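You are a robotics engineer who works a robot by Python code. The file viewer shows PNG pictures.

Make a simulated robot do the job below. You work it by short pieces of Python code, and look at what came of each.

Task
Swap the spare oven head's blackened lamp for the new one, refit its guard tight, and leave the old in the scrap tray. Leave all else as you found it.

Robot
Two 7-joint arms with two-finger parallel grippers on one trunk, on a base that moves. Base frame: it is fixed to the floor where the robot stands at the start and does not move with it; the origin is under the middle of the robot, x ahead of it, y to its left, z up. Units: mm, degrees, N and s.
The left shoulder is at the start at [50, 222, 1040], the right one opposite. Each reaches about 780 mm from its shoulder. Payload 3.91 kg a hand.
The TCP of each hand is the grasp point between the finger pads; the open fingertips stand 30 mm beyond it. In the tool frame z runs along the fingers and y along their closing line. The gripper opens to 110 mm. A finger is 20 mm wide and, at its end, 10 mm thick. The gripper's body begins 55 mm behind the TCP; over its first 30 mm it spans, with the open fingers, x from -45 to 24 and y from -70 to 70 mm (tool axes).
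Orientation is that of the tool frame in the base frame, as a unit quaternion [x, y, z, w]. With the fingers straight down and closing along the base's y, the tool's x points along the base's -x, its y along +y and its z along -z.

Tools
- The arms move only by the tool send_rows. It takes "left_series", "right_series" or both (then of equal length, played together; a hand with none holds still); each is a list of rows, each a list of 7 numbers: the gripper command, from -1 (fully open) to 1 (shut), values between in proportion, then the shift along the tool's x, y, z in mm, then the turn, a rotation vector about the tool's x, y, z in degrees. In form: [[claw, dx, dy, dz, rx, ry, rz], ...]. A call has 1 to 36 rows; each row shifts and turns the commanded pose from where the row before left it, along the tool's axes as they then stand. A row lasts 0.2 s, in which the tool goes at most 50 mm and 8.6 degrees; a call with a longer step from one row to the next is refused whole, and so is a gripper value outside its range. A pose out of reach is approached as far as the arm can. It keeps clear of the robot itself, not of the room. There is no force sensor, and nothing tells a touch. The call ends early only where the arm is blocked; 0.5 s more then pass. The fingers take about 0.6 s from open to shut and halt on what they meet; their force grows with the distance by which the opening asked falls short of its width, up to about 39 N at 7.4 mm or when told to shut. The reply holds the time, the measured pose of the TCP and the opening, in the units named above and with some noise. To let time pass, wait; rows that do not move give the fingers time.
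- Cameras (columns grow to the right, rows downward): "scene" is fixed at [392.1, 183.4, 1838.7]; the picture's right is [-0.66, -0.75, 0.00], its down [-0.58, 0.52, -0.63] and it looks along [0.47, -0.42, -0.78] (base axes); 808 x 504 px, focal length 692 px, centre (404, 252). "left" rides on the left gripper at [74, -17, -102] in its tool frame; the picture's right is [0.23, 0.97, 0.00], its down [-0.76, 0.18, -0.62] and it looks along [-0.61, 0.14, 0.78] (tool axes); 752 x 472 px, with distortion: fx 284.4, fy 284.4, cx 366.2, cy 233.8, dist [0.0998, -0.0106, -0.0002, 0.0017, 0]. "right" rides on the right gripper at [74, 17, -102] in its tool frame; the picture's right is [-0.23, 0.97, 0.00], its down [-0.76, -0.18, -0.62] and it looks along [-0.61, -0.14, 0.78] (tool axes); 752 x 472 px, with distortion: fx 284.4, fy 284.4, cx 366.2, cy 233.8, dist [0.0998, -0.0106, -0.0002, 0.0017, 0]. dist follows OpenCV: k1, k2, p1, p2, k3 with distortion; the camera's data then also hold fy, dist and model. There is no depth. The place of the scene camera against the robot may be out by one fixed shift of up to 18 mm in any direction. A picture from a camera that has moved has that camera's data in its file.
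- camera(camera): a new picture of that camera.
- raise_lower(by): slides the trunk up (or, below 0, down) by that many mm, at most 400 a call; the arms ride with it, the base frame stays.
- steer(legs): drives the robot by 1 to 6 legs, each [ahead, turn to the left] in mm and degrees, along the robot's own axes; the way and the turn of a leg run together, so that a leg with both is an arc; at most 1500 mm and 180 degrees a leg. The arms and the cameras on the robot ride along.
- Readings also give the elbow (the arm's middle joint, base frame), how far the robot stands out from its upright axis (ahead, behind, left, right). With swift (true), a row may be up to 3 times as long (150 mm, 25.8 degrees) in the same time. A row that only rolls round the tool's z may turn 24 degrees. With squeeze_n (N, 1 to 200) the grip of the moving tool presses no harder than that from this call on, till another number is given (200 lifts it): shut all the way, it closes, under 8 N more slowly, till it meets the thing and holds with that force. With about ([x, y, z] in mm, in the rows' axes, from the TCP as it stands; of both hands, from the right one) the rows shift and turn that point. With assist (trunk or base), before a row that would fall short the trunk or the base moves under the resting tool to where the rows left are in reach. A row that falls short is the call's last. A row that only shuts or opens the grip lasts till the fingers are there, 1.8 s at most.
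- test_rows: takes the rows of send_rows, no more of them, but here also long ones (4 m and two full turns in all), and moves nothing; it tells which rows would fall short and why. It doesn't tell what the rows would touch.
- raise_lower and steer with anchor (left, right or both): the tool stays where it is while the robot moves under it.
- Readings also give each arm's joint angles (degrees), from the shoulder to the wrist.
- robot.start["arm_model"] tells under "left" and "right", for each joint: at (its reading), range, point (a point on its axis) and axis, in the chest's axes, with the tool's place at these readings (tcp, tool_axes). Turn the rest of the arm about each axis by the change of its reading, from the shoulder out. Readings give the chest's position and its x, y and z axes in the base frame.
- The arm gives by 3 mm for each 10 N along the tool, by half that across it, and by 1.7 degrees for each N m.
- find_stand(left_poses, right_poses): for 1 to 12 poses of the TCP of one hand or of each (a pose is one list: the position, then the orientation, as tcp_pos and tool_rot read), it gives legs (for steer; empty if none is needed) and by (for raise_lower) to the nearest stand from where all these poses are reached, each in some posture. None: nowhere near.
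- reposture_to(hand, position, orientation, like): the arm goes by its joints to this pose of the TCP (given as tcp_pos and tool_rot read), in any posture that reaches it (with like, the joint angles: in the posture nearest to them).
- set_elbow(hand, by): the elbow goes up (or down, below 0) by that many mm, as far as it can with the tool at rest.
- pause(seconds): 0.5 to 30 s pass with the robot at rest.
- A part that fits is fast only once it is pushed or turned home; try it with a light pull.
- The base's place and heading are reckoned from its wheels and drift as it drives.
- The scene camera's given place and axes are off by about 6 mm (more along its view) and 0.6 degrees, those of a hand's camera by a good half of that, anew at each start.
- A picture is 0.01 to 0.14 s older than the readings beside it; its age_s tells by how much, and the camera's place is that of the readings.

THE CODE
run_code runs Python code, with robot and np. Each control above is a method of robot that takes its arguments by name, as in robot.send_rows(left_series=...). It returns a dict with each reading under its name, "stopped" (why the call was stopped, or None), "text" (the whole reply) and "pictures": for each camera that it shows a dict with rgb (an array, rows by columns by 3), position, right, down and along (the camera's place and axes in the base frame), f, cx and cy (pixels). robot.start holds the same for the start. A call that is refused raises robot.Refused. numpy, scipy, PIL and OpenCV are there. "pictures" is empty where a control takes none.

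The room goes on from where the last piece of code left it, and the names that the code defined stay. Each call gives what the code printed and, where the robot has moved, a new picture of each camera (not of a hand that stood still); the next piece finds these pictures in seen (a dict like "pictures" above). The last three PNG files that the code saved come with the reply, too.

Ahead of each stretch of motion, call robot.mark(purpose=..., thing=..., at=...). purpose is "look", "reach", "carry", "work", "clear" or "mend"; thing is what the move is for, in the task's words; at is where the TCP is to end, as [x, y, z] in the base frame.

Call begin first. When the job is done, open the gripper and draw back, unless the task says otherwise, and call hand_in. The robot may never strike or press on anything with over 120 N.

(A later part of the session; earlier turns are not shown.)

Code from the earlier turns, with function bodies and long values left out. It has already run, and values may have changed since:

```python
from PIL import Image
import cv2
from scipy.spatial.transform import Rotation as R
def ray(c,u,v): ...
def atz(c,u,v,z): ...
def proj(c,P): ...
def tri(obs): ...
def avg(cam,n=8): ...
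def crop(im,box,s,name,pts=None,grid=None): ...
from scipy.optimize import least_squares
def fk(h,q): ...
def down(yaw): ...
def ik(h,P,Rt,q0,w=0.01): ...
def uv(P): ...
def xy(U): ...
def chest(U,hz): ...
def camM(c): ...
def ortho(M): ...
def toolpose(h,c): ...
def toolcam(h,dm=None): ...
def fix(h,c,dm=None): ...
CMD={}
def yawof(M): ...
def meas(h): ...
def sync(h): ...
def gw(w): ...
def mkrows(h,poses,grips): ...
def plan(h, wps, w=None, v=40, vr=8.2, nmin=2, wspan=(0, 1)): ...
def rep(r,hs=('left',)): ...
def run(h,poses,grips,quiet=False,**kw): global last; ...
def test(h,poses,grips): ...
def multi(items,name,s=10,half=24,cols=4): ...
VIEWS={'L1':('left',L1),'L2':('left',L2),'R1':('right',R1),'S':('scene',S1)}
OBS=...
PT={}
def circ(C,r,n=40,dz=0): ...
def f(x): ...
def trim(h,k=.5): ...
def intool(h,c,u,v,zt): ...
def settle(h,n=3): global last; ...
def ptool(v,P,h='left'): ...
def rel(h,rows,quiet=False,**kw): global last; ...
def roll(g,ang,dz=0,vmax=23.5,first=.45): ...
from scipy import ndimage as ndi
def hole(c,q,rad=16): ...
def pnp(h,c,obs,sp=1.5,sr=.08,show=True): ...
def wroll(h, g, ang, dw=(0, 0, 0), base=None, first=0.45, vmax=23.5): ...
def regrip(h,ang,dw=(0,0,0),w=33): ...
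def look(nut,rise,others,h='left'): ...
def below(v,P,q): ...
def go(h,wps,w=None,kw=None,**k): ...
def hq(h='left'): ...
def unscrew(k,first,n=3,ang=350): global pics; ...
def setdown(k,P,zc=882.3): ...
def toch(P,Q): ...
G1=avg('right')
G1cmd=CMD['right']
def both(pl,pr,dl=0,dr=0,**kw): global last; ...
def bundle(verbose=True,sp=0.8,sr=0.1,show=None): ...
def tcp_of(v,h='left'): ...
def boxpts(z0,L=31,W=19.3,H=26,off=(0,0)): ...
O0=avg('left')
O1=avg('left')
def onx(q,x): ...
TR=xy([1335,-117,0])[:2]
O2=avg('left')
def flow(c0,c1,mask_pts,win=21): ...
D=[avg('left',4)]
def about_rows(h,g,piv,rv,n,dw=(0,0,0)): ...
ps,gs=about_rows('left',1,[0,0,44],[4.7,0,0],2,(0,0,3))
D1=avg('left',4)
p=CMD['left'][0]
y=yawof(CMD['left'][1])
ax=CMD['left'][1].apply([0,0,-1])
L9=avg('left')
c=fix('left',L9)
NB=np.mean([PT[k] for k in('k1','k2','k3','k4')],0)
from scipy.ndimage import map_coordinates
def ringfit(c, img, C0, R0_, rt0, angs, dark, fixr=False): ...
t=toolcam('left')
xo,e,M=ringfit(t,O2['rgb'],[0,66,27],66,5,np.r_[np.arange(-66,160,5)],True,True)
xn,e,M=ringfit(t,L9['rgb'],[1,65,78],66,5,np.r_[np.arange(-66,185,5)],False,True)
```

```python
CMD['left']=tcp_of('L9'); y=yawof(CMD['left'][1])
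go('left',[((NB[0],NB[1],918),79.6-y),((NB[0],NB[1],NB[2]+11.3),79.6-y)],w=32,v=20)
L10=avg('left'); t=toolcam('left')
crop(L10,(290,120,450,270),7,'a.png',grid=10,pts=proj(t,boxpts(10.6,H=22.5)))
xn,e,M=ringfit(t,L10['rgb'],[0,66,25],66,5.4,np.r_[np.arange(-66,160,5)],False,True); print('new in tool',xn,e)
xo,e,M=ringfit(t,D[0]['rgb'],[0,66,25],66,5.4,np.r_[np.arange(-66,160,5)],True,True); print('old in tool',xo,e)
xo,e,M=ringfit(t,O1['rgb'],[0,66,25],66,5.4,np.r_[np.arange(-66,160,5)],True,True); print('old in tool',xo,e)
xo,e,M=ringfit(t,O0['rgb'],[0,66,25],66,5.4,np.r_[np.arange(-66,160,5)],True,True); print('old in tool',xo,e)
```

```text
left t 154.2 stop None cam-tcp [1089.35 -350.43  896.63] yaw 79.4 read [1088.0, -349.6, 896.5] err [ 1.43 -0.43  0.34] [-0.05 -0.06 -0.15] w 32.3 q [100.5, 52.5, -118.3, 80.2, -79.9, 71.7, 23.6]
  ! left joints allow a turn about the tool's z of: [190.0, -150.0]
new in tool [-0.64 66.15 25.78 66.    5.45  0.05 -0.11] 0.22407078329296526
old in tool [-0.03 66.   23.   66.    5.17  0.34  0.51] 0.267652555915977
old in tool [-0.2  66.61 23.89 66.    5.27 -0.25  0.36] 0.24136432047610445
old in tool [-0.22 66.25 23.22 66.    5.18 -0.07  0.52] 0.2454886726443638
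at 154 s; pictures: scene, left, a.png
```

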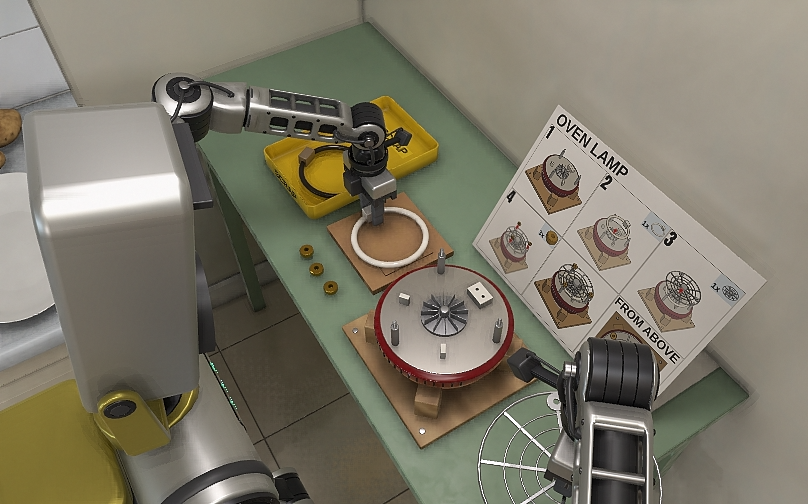

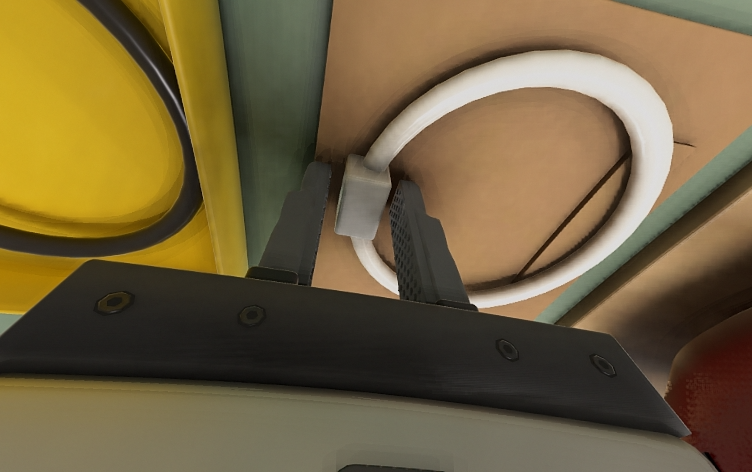

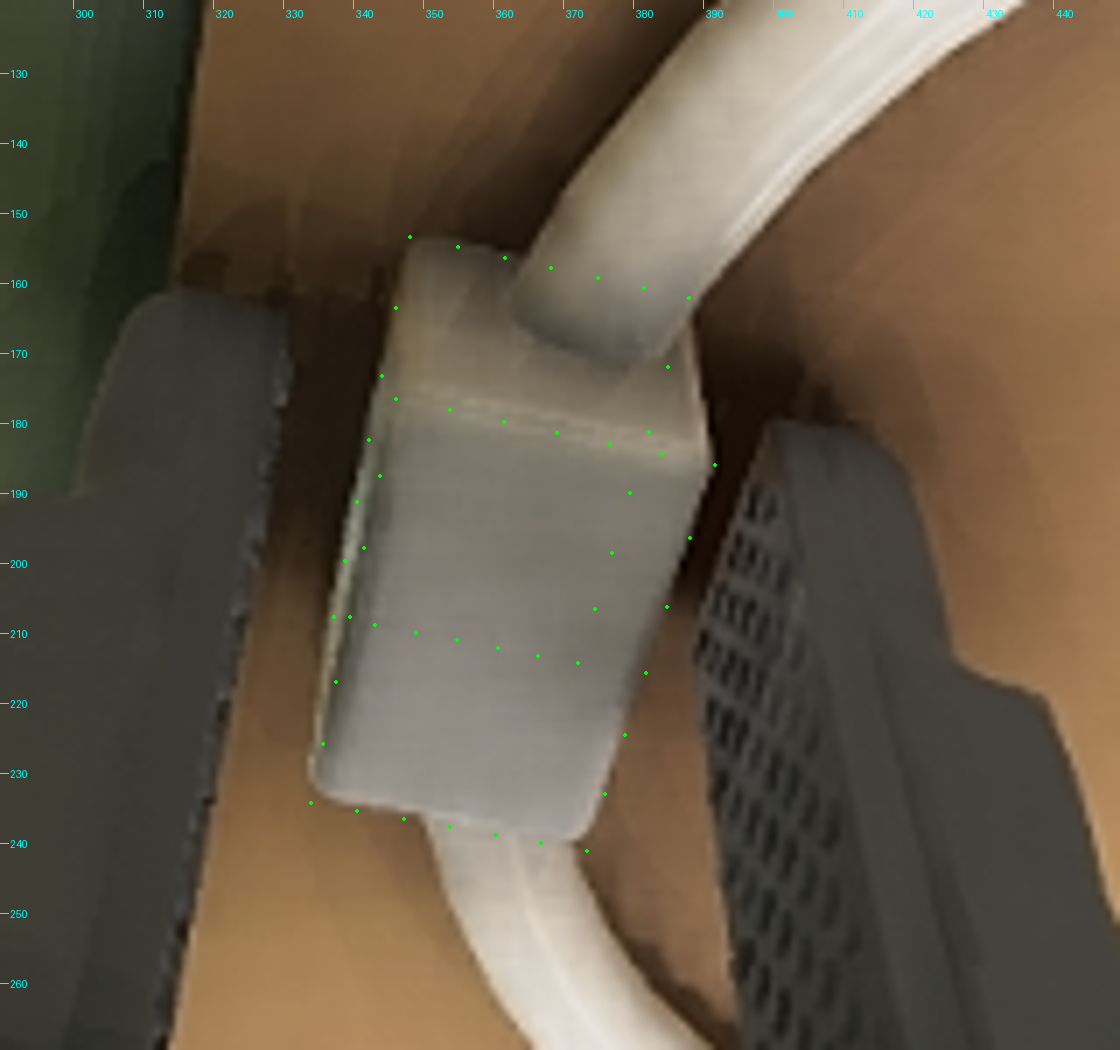

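```python
robot.mark(purpose="carry",thing="new lamp to the head's socket",at=[782,-313,1000])
rel('left',[[gw(28),0,-.4,1.4,0,0,0],[1,0,0,0,0,0,0]])
rel('left',[[1,0,0,-3,0,0,0],[1,0,0,-5,0,0,0],[1,0,0,-7,0,0,0],[1,0,0,-7,0,0,0]])
N1v=avg('left'); S8=avg('scene')
crop(N1v,(290,100,450,250),7,'a.png',grid=10,pts=proj(t,boxpts(10.6,H=22.5)))
xn,e,M=ringfit(t,N1v['rgb'],[0,66,24],66,5.4,np.r_[np.arange(-66,160,5)],False,True); print('new in tool',xn,e)
crop(S8,(320,160,460,300),7,'b.png',grid=10)
```

```text
left t 154.9 stop None cam-tcp [1089.1  -350.93  895.9 ] yaw 79.5 read [1088.9, -348.3, 895.7] err [ 0.79 -0.85  1.01] [ 0.01 -0.05 -0.13] w 18.9 q [100.4, 52.5, -118.3, 80.1, -79.9, 71.7, 23.4]
  ! left joints allow a turn about the tool's z of: [190.0, -150.0]
left t 156.1 stop None cam-tcp [1089.39 -351.46  917.08] yaw 79.4 read [1089.4, -350.2, 918.4] err [ 1.08 -1.38  0.19] [-0.01 -0.07 -0.17] w 18.9 q [102.6, 53.1, -117.4, 80.7, -79.4, 74.6, 23.4]
  ! left joints allow a turn about the tool's z of: [190.0, -150.0]
new in tool [ 0.09 65.98 24.54 66.    5.37  0.36 -0.13] 0.258424060121957
at 156 s; pictures: scene, left, a.png, b.png
```

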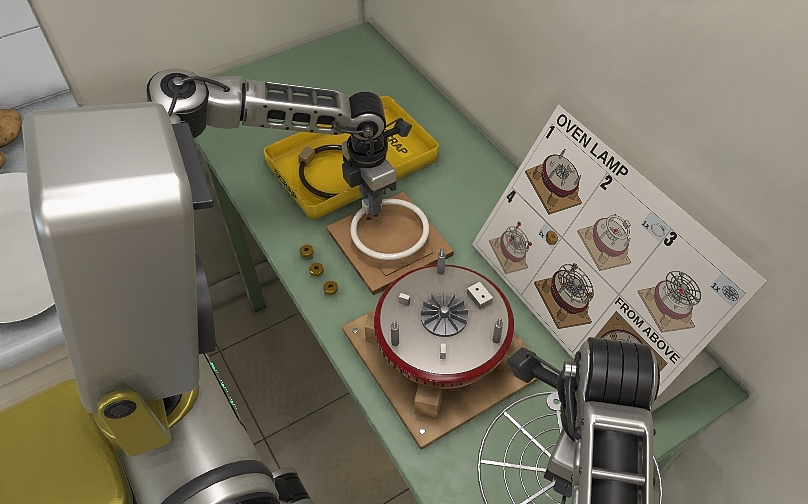

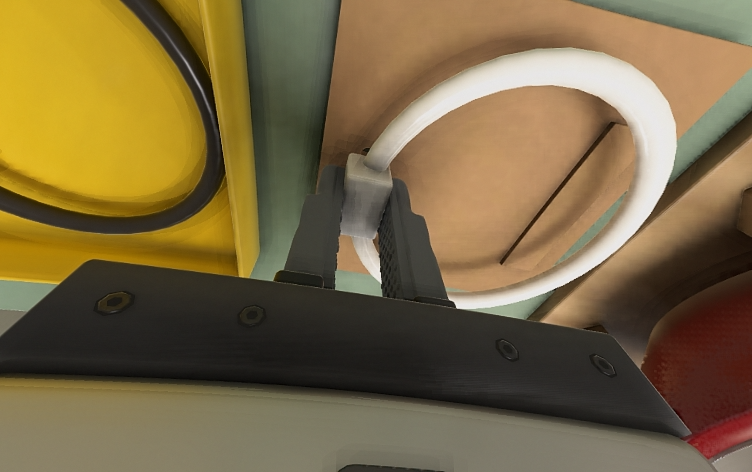

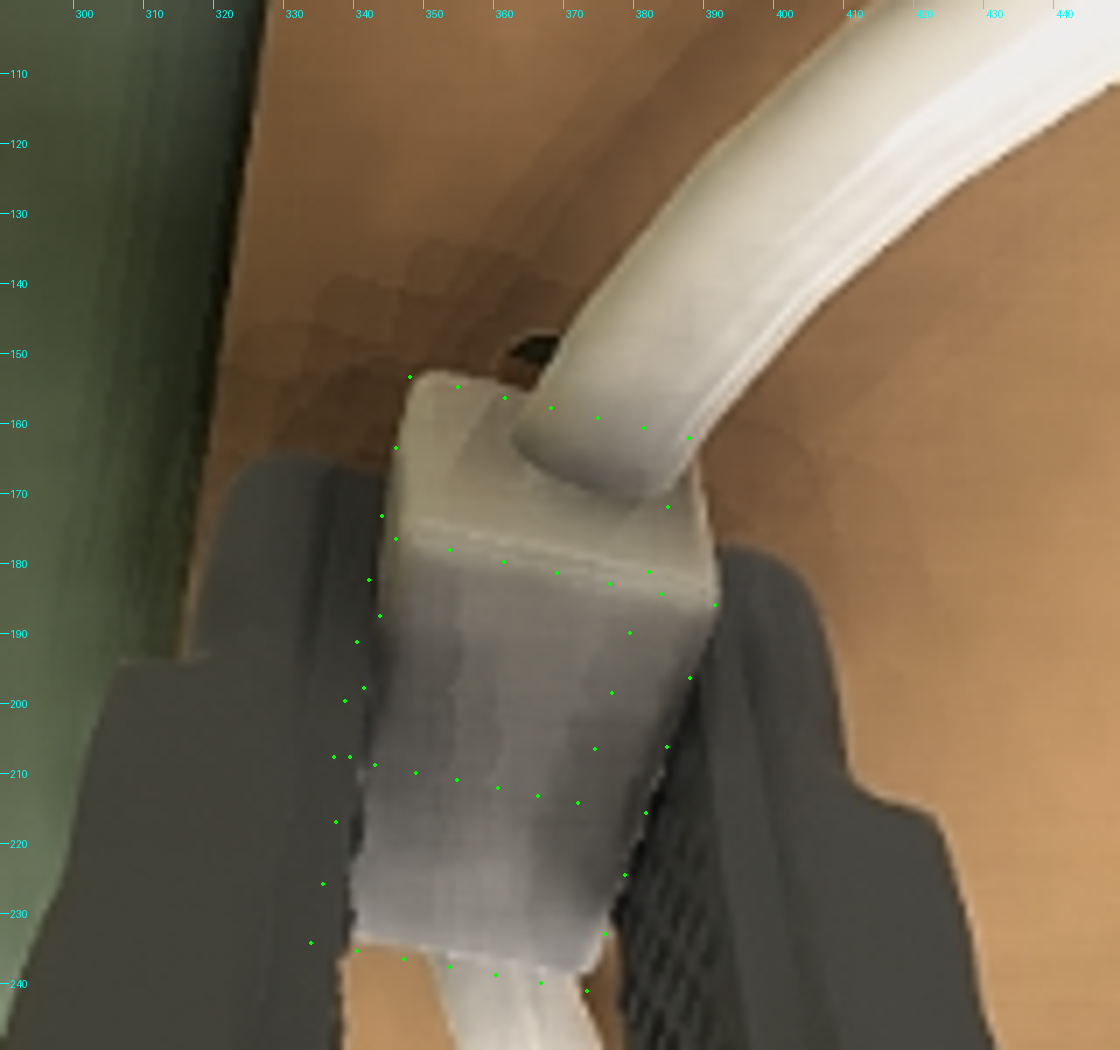

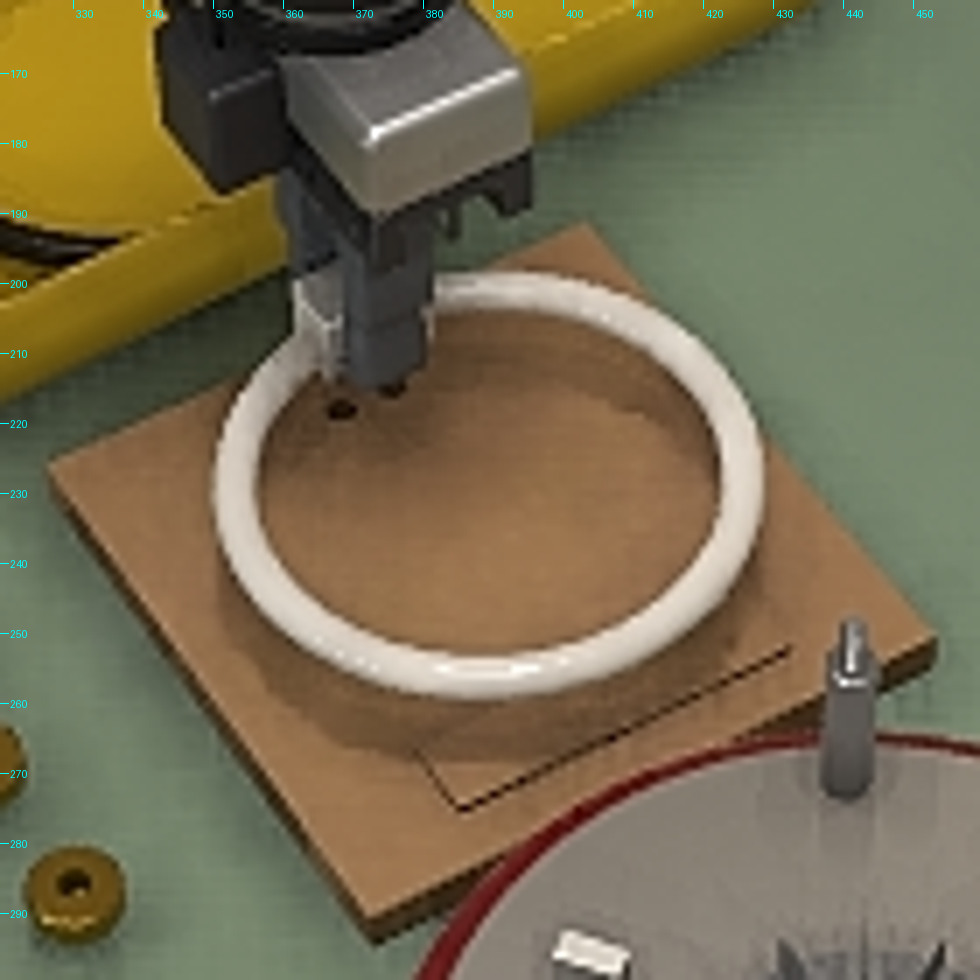

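```python
multi([(O0,(538,24)),(O0,(705,298)),(O0,(487,217)),(O0,(622,132)),(O1,(500,24)),(O1,(665,268)),(O1,(474,197)),(O1,(600,112))],'b.png',half=24,s=8)
trim('left',.7); p=CMD['left'][0]; y=yawof(CMD['left'][1]); dy=-10.15-y
BC=np.mean([PT[k] for k in('op','om','ip','im')],0)
go('left',[((p[0],p[1],985),0),((1060,-345,1060),dy*.15),((900,-325,1088),dy*.7),((BC[0]+4,BC[1],1075),dy*.99),((BC[0],BC[1],1048),dy)],v=38)
go('left',[((BC[0],BC[1],1022),0)],v=12)
H1=avg('left')
crop(H1,(290,100,450,250),7,'a.png',grid=10)
Image.fromarray((H1['rgb']//2+O1['rgb']//2)).resize((1504,944),Image.BICUBIC).save('c.png')
```

```text
left t 160.2 stop None cam-tcp [ 781.34 -314.95 1049.28] yaw -9.9 read [782.8, -316.0, 1050.0] err [-0.4  -1.75  1.28] [0.08 0.32 0.24] w 18.9 q [108.1, 12.2, -101.7, 67.6, -70.7, 89.6, -36.7]
  ! left joints allow a turn about the tool's z of: [130.0, -220.0]
left t 161.4 stop None cam-tcp [ 781.65 -314.21 1024.15] yaw -9.9 read [782.6, -313.1, 1022.5] err [-0.09 -1.01  2.15] [0.01 0.26 0.29] w 18.9 q [105.8, 12.8, -102.7, 69.8, -72.4, 86.9, -35.5]
  ! left joints allow a turn about the tool's z of: [130.0, -220.0]
at 161 s; pictures: scene, left, b.png, a.png, c.png
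```

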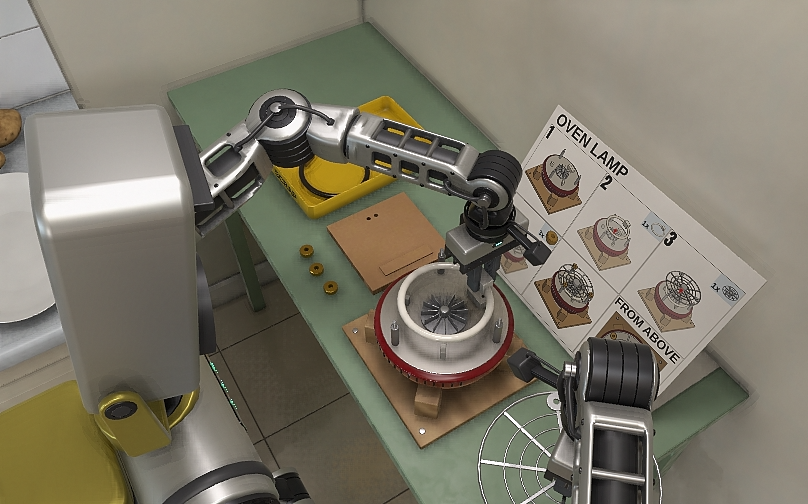

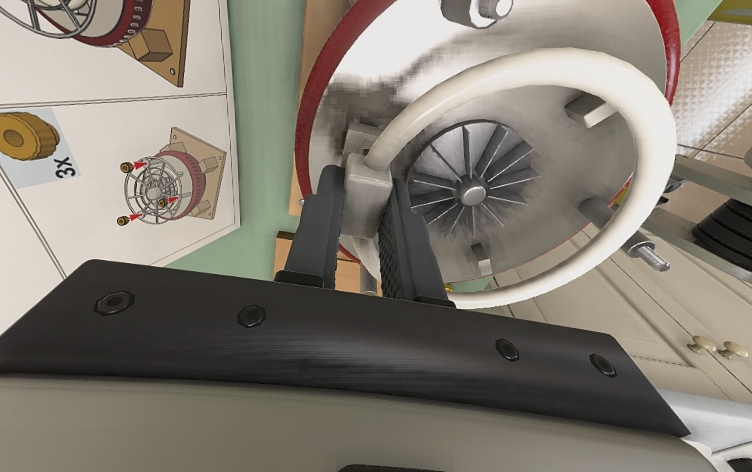

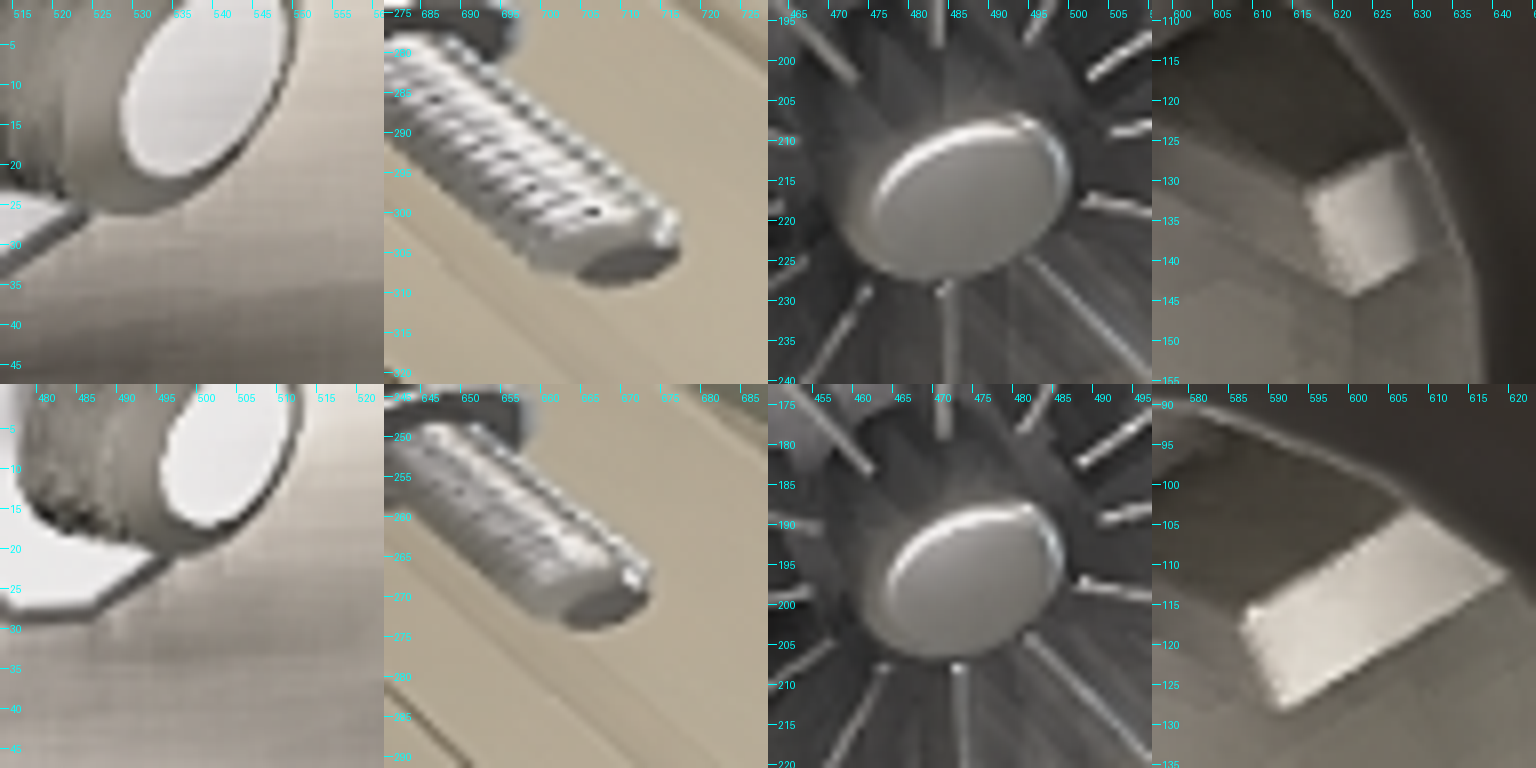

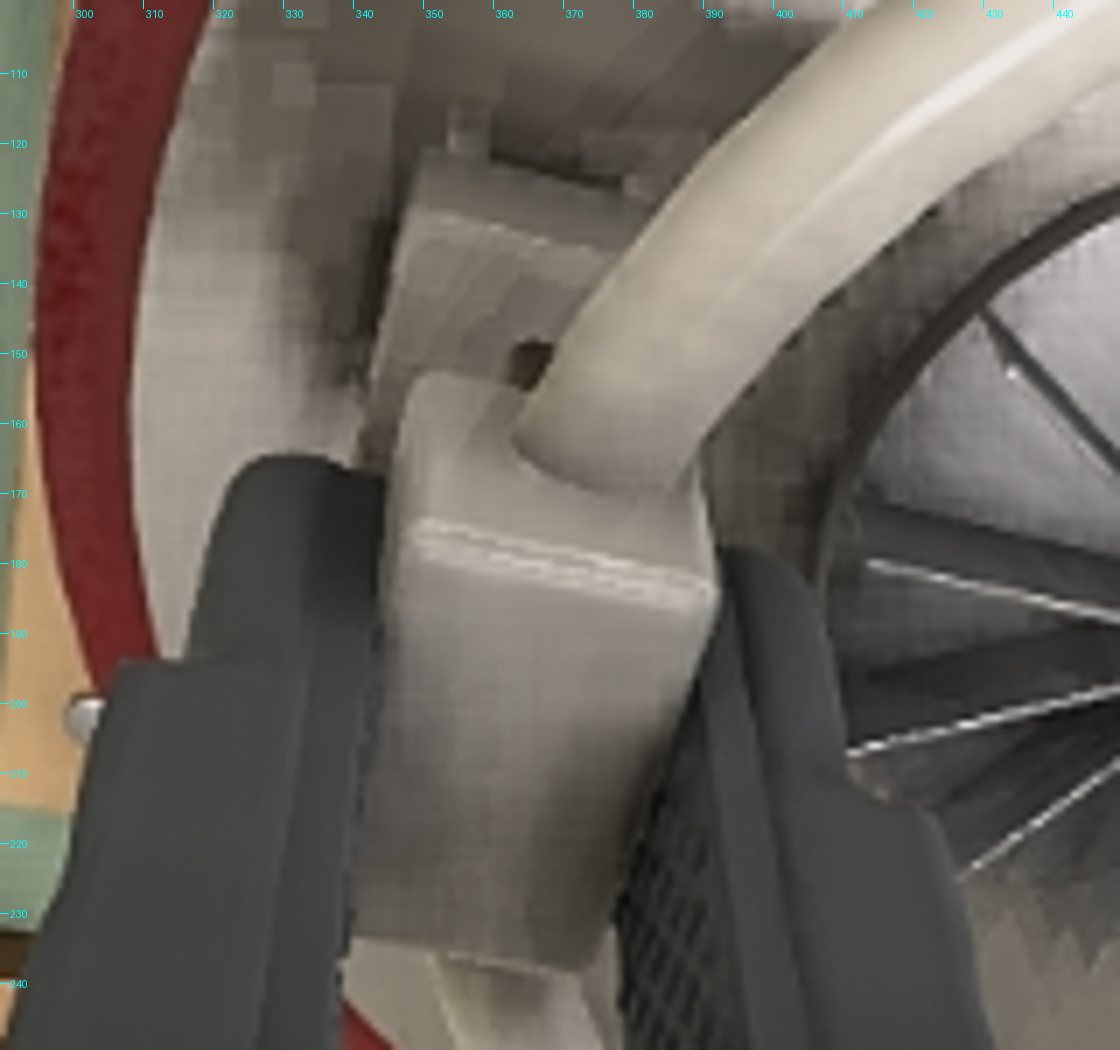

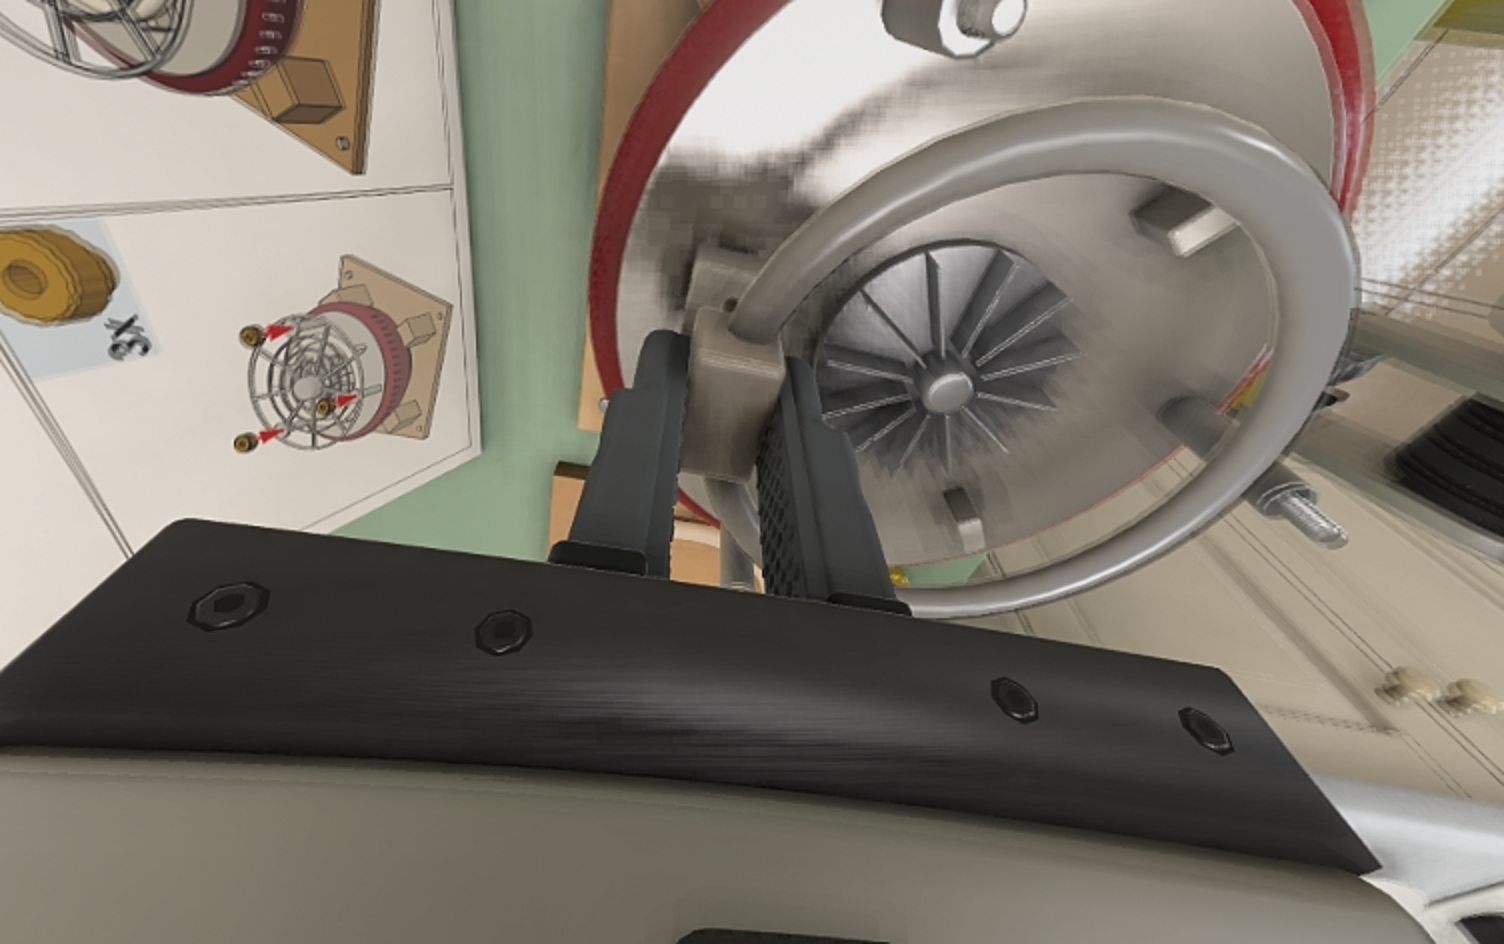

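```python
f0=dict(T3=(538.8,8.2),T2=(711,306.5),hub=(487,218),r1=(616,131.7),r2=(622,144.4))
f1=dict(T3=(503.3,6.8),T2=(668.2,271.6),hub=(475,197.3),r1=(586.3,117),r2=(591.7,128.2))
def match(c0,q0,c1,q1,h=7,s=5):
    g0=cv2.cvtColor(c0['rgb'],cv2.COLOR_RGB2GRAY).astype(np.float32); g1=cv2.cvtColor(c1['rgb'],cv2.COLOR_RGB2GRAY).astype(np.float32)
    T=cv2.getRectSubPix(g0,(2*h+1,2*h+1),tuple(map(float,q0))); best=np.array(q1,float)
    for step,n in((1,s),(.25,4),(.06,4)):
        sc=[(np.corrcoef(T.ravel(),cv2.getRectSubPix(g1,(2*h+1,2*h+1),(best[0]+a*step,best[1]+b*step)).ravel())[0,1],a,b) for a in range(-n,n+1) for b in range(-n,n+1)]
        v,a,b=max(sc); best=best+np.array([a,b])*step
    return best,v
ex1=dict(c1=(126,168),c2=(122,221),c3=(217,206),c4=(171,72),c5=(240,226),r3=(492,274))
ex0=dict(c1=(104,182),c2=(101,239),c3=(204,223),c4=(155,79),c5=(233,236),r3=(502,289))
for k in ex1:
    q,v=match(O1,ex1[k],O0,ex0[k],h=5); print(k,q,round(v,2))
    if v>.85: f0[k]=tuple(q); f1[k]=ex1[k]
def track(ref,fr,c,s=6):
    o={}
    for k in fr:
        q,v=match(ref,fr[k],c,fr[k],h=6,s=s)
        if v>.85: o[k]=tuple(q)
        else: print('lost',k,round(v,2))
    return o
fH=track(O1,f1,H1)
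def mini(views,h='left',known=('T1','T2','T3'),guess={}):
    names=sorted({k for c,o in views for k in o}); names=[k for k in names if k in known or sum(k in o for c,o in views)>1]
    free=[k for k in names if k not in known]; t=toolcam(h); TP=[toolpose(h,c) for c,o in views]
    def cam(i,d):
        p,Rt=TP[i]; Q=R.from_rotvec(np.radians(d[3:])).as_matrix()@Rt; c=dict(t); c['position']=p+d[:3]+Q@t['position']; c['right'],c['down'],c['along']=(Q@camM(t)).T; return c,p+d[:3],R.from_matrix(Q)
    X0=[]
    for k in free:
        c,o=[(c,o) for c,o in views if k in o][0]; X0.append(atz(fix(h,c),*o[k],guess.get(k,900 if k[0]=='c' else 968)))
    n=len(views)
    def f(x):
        P=dict(zip(free,x[6*n:].reshape(-1,3))); P.update({k:PT[k] for k in known}); r=[(x[6*n:]-np.ravel(X0))/40]
        for i,(c,o) in enumerate(views):
            d=x[6*i:6*i+6]; ks=[k for k in o if k in P]
            r+=[d[:3]/.9,d[3:]/.1,((np.atleast_2d(proj(cam(i,d)[0],np.array([P[k] for k in ks])))-np.array([o[k] for k in ks]))/.3).ravel()]
        return np.concatenate(r)
    s=least_squares(f,np.r_[np.zeros(6*n),np.ravel(X0)],loss='soft_l1',f_scale=2); print('rms',np.sqrt((s.fun**2).mean()),np.abs(s.fun).max())
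    return [cam(i,s.x[6*i:6*i+6]) for i in range(n)]
res=mini([(O0,f0),(O1,f1),(H1,fH)])
for c,p,Q in res: print(p,'yaw %.2f'%yawof(Q),'zaxis',np.round(Q.apply([0,0,1]),4).tolist(),'pin tip',p+Q.apply([0,0,44]))
```

```text
c1 [105.38 181.5 ] 0.87
c2 [101.56 238.25] 0.9
c3 [208.06 219.56] 0.99
c4 [154.56  77.87] 0.81
c5 [233.81 237.  ] 0.91
r3 [502.19 285.5 ] 0.37
rms 0.7077806034822715 2.9930457079057553
[ 782.1  -312.91  999.53] yaw -10.00 zaxis [0.0044, -0.0068, -1.0] pin tip [ 782.3  -313.21  955.53]
[ 781.67 -312.5  1019.27] yaw -10.12 zaxis [0.0069, -0.0055, -1.0] pin tip [ 781.98 -312.74  975.27]
[ 782.22 -313.12 1021.46] yaw -9.81 zaxis [-0.0041, -0.0012, -1.0] pin tip [ 782.04 -313.18  977.46]
at 161 s; pictures: none, as the robot has not moved
```

```python
def wrel(h,g,dws,quiet=True):
    Q=CMD[h][1]; return rel(h,[[g,*Q.inv().apply(np.array(d,float)),0,0,0] for d in dws],quiet=quiet)
robot.mark(purpose="work",thing="new lamp (press into its socket)",at=[782,-313,1000])
wrel('left',1,[(.55,-.1,-3),(0,0,-4),(0,0,-3),(0,0,-3),(0,0,-3)],quiet=False)
H2=avg('left')
def track2(ref,fr,c,pred):
    o={}
    for k in fr:
        q,v=match(ref,fr[k],c,pred[k],h=6,s=6)
        if v>.8: o[k]=tuple(q)
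    return o
pred={k:np.array(f0[k])*.7+np.array(f1[k])*.3 for k in f0}
fH2=track2(O0,f0,H2,pred); print(fH2.keys())
res=mini([(O0,f0),(O1,f1),(H1,fH),(H2,fH2)])
for c,p,Q in res: print(p,'yaw %.2f'%yawof(Q),'zaxis',np.round(Q.apply([0,0,1]),4).tolist(),'pin tip',p+Q.apply([0,0,44]))
print(ringfit(t,H2['rgb'],[0,66,24],66,5.4,np.r_[np.arange(-66,160,5)],False,True)[:2])
crop(H2,(290,100,450,250),7,'a.png',grid=10)
```

```text
left t 162.7 stop None cam-tcp [ 781.86 -314.01 1006.94] yaw -9.9 read [783.5, -313.8, 1007.0] err [-0.43 -0.72  0.94] [0.07 0.43 0.21] w 18.9 q [104.2, 13.1, -103.3, 70.4, -73.3, 85.2, -35.4]
  ! left joints allow a turn about the tool's z of: [130.0, -220.0]
dict_keys(['T3', 'T2', 'hub', 'r1', 'r2', 'c1', 'c2', 'c3', 'c5'])
rms 0.7324256282279108 2.9140418437962223
[ 782.06 -312.99  999.59] yaw -10.00 zaxis [0.0034, -0.0067, -1.0] pin tip [ 782.21 -313.28  955.59]
[ 781.65 -312.57 1019.34] yaw -10.13 zaxis [0.0061, -0.0055, -1.0] pin tip [ 781.91 -312.81  975.34]
[ 782.2  -313.19 1021.53] yaw -9.82 zaxis [-0.005, -0.0012, -1.0] pin tip [ 781.98 -313.25  977.53]
[ 782.48 -313.44 1005.56] yaw -9.92 zaxis [-0.0054, 0.0001, -1.0] pin tip [ 782.24 -313.44  961.56]
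(array([ 0.11, 66.48, 25.64, 66.  ,  5.46, -0.16, -0.05]), np.float64(0.3102787989195127))
at 163 s; pictures: scene, left, a.png
```

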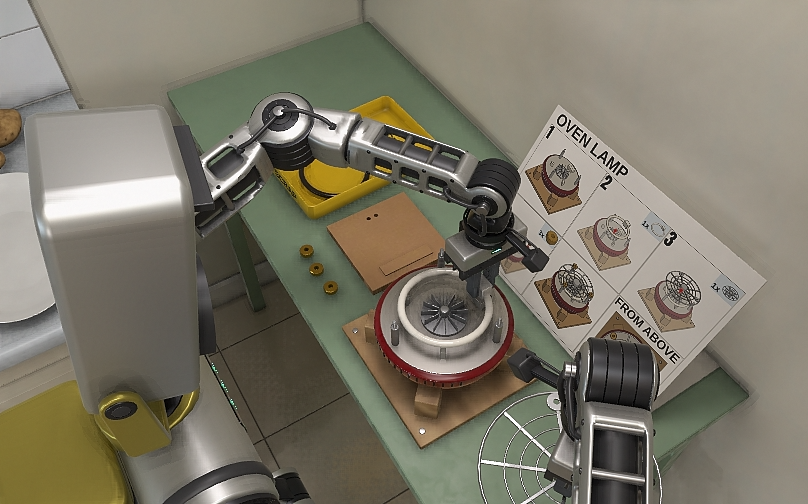

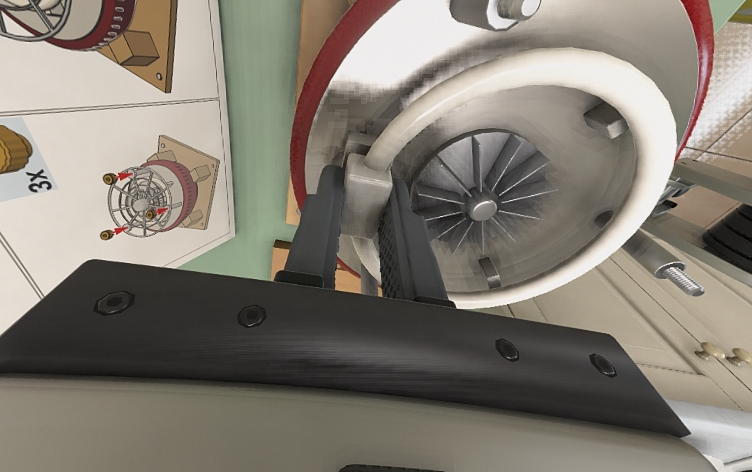

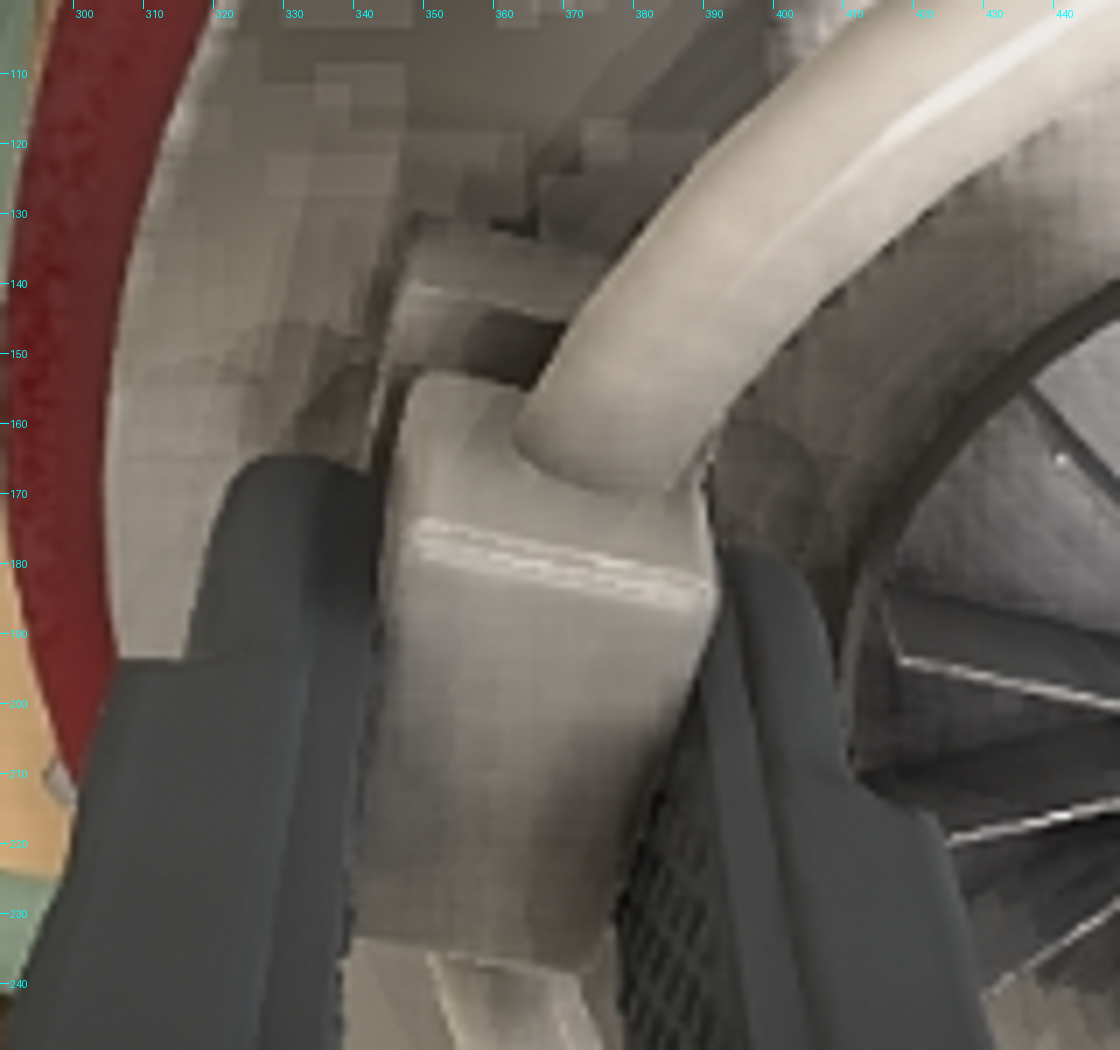

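```python
wrel('left',1,[(0,0,-3),(0,0,-3),(0,0,-3),(0,0,-2),(0,0,0)],quiet=False)
H3=avg('left')
fH3=track2(O0,f0,H3,f0); print(fH3.keys())
res=mini([(O0,f0),(O1,f1),(H2,fH2),(H3,fH3)])
for c,p,Q in res: print(p,'yaw %.2f'%yawof(Q),'zaxis',np.round(Q.apply([0,0,1]),4).tolist(),'pin tip',p+Q.apply([0,0,44]))
print(ringfit(t,H3['rgb'],[0,66,24],66,5.4,np.r_[np.arange(-66,160,5)],False,True)[:2])
multi([(O0,(365,180)),(H3,(365,180))],'a.png',half=60,s=6)
```

```text
left t 163.8 stop None cam-tcp [ 780.85 -313.5  1002.74] yaw -10.0 read [782.7, -313.5, 1002.3] err [-1.44 -0.2   7.74] [0.   0.04 0.15] w 18.9 q [103.8, 12.7, -103.6, 70.2, -73.8, 85.0, -35.2]
  ! left joints allow a turn about the tool's z of: [130.0, -220.0]
dict_keys(['T3', 'T2', 'hub', 'r1', 'r2', 'c1', 'c2', 'c3', 'c5'])
rms 0.9543692239379 5.861411285454589
[ 782.07 -312.95  999.51] yaw -10.01 zaxis [0.0035, -0.0064, -1.0] pin tip [ 782.23 -313.23  955.51]
[ 781.66 -312.56 1019.32] yaw -10.12 zaxis [0.006, -0.0054, -1.0] pin tip [ 781.92 -312.79  975.32]
[ 782.48 -313.42 1005.5 ] yaw -9.93 zaxis [-0.0055, 0.0004, -1.0] pin tip [ 782.24 -313.4   961.5 ]
[ 782.08 -313.06 1001.23] yaw -9.86 zaxis [-0.0009, -0.0017, -1.0] pin tip [ 782.04 -313.14  957.23]
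(array([ 0.12, 66.62, 25.7 , 66.  ,  5.44, -0.14, -0.18]), np.float64(0.2915876290871772))
at 164 s; pictures: scene, left, a.png
```

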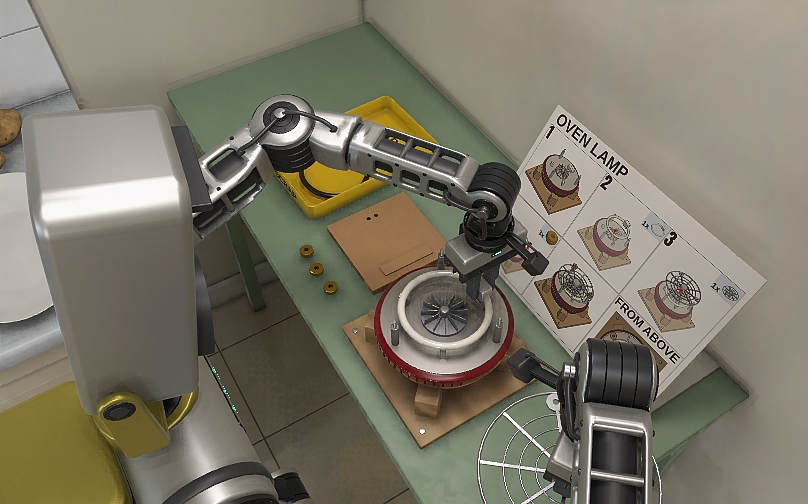

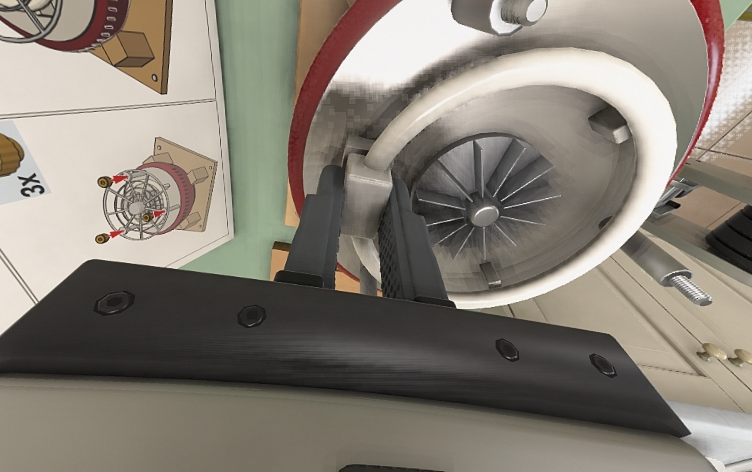

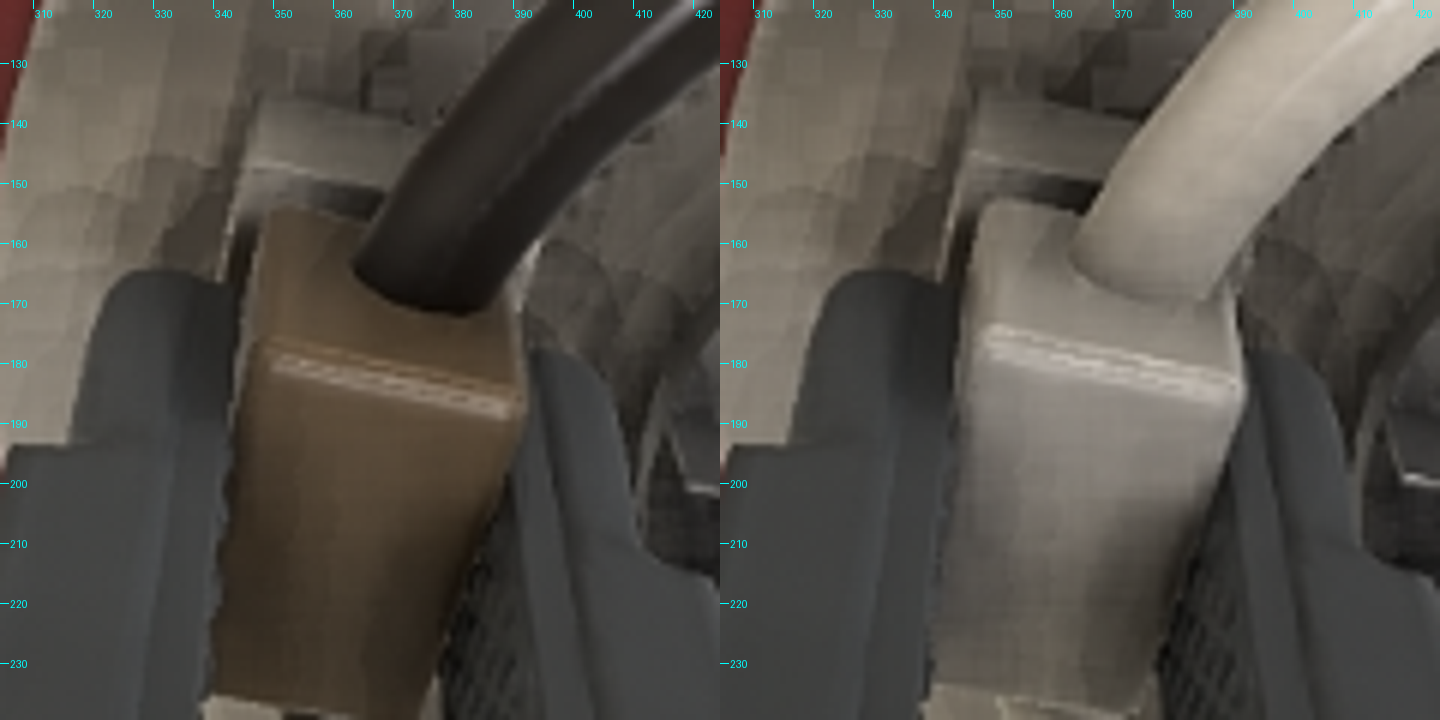

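```python
wrel('left',1,[(0,0,3.4),(0,0,3.3),(0,0,1.8),(0,0,0)],quiet=False)
H4=avg('left')
fH4=track2(H3,fH3,H4,fH3); print({k:(np.array(fH4[k])-fH3[k]).round(2).tolist() for k in fH4})
res=mini([(O0,f0),(O1,f1),(H3,fH3),(H4,fH4)])
for c,p,Q in res: print(p,'yaw %.2f'%yawof(Q),'zaxis',np.round(Q.apply([0,0,1]),4).tolist(),'pin tip',p+Q.apply([0,0,44]))
multi([(H3,(365,180)),(H4,(365,180))],'a.png',half=60,s=6)
```

```text
left t 164.7 stop None cam-tcp [ 780.86 -313.5  1002.75] yaw -10.0 read [782.7, -313.5, 1002.3] err [-1.43 -0.2  -0.75] [0.01 0.04 0.15] w 18.9 q [103.9, 12.9, -103.5, 70.5, -73.8, 85.1, -35.0]
  ! left joints allow a turn about the tool's z of: [130.0, -220.0]
{'T3': [0.0, 0.0], 'T2': [0.0, -0.06], 'hub': [0.0, 0.0], 'r1': [-0.06, -0.06], 'r2': [0.0, 0.0], 'c1': [0.0, 0.0], 'c2': [0.0, 0.0], 'c3': [0.0, 0.0], 'c5': [0.0, 0.0]}
rms 1.0222529828513702 7.684510037237828
[ 782.11 -312.84  999.35] yaw -10.01 zaxis [0.0045, -0.0059, -1.0] pin tip [ 782.31 -313.1   955.35]
[ 781.69 -312.51 1019.26] yaw -10.11 zaxis [0.0061, -0.0052, -1.0] pin tip [ 781.96 -312.74  975.26]
[ 782.11 -312.96 1001.08] yaw -9.86 zaxis [-0.0, -0.0013, -1.0] pin tip [ 782.11 -313.02  957.08]
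[ 782.11 -312.96 1001.09] yaw -9.86 zaxis [0.0, -0.0012, -1.0] pin tip [ 782.11 -313.02  957.09]
at 165 s; pictures: scene, a.png
```

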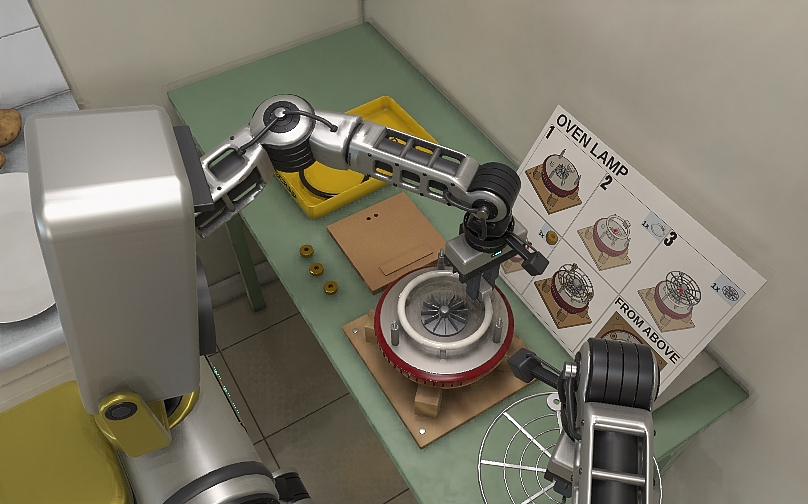

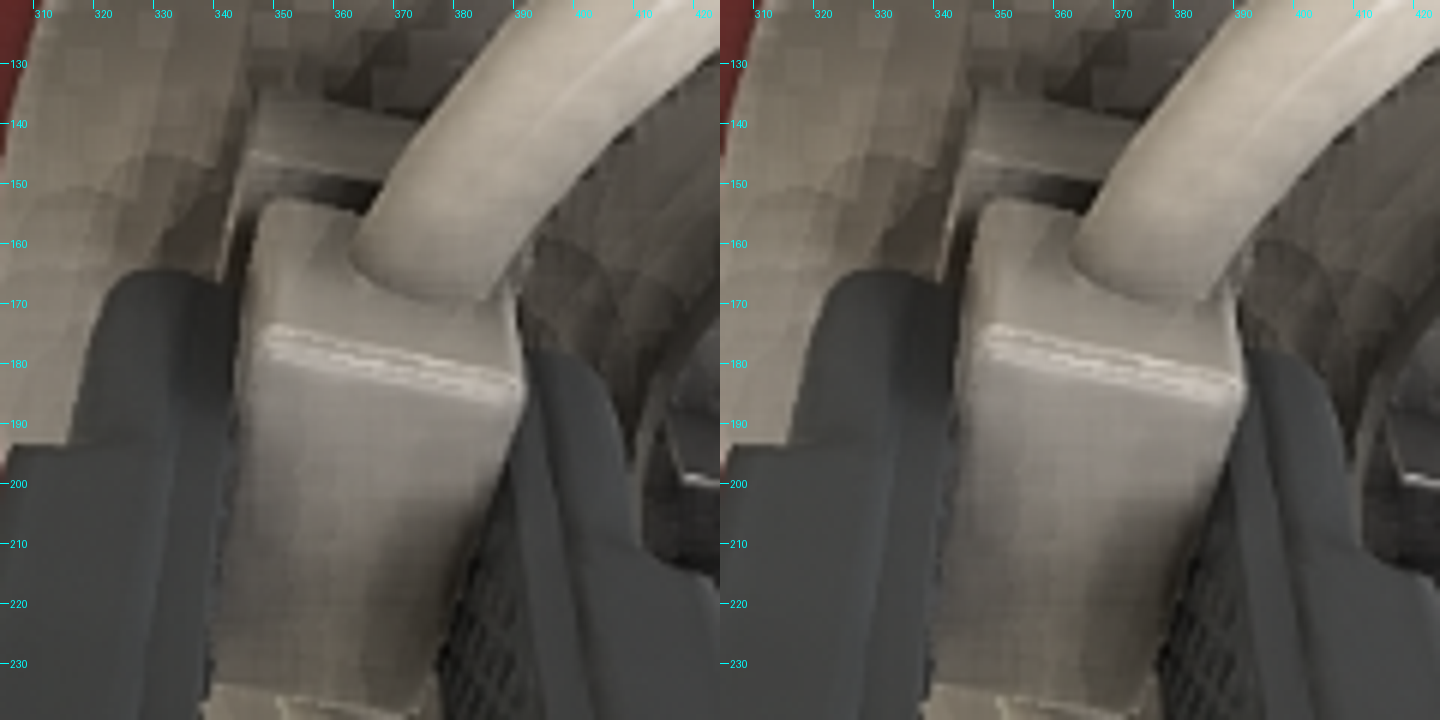

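```python
robot.mark(purpose="clear",thing="new lamp",at=[782,-313,1070])
rel('left',[[gw(32),0,0,0,0,0,0]],quiet=True)
H5=avg('left',4); fH5=track2(H4,fH4,H5,fH4); res=mini([(O1,f1),(H4,fH4),(H5,fH5)])
for c,p,Q in res[1:]: print(p)
CMD['left']=(res[-1][1],res[-1][2])
multi([(H4,(365,180)),(H5,(365,180))],'b.png',half=60,s=6)
PK={'N2':np.array([1013.3,-190.2,864.0]),'N1':np.array([1061.7,-196.8,864.0]),'N3':np.array([1110,-209,864.0])}
p=CMD['left'][0]; y=yawof(CMD['left'][1]); dy=78-y; P=PK['N2']
pl=plan('left',[((p[0],p[1],1040),0),((830,-300,1075),dy*.15),((985,-215,1050),dy*.75),((P[0],P[1],960),dy*.97),((P[0],P[1],916),dy)],w=35,v=42)
CMD['right']=(CMD['right'][0],CMD['right'][1]); g=G1cmd[0]
pr=plan('right',[((640,-195,1112),0),((g[0]-8,g[1]+2,1085),0),((g[0],g[1],1056),0)],v=36)
robot.mark(purpose="carry",thing="guard back onto its studs",at=[793,-248,1034])
both(pl,pr,dr=4)
G2=avg('right'); Lp=avg('left')
Image.fromarray((G2['rgb']//2+G1['rgb']//2)).resize((1504,944),Image.BICUBIC).save('c.png')
multi([(G1,(200,123)),(G1,(520,43)),(G2,(200,123)),(G2,(520,43))],'a.png',half=43,s=7,cols=2)
```

```text
rms 0.88744547865855 3.156207046802043
[ 782.03 -313.06 1001.2 ]
[ 782.49 -313.67 1002.29]
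min tcp distance 267.440254570075
left t 169.1 stop None cam-tcp [1014.2  -191.46  916.19] yaw 77.7 read [1013.0, -192.4, 916.4] err [ 0.9  -1.26  0.19] [ 0.07  0.11 -0.25] w 33.9 q [110.5, 62.0, -122.8, 123.5, -89.8, 72.8, 56.1]
right t 169.1 stop None cam-tcp [ 793.55 -251.29 1055.76] yaw -160.6 read [793.8, -250.9, 1057.2] err [ 0.56 -2.87 -0.24] [-0.21 -0.05  0.18] w 33.9 q [111.3, 2.7, -100.8, 74.0, -67.1, 87.1, -50.2]
  ! left joints allow a turn about the tool's z of: [220.0, -110.0]
  ! right joints allow a turn about the tool's z of: [250.0, -120.0]
at 169 s; pictures: scene, right, left, b.png, c.png, a.png
```

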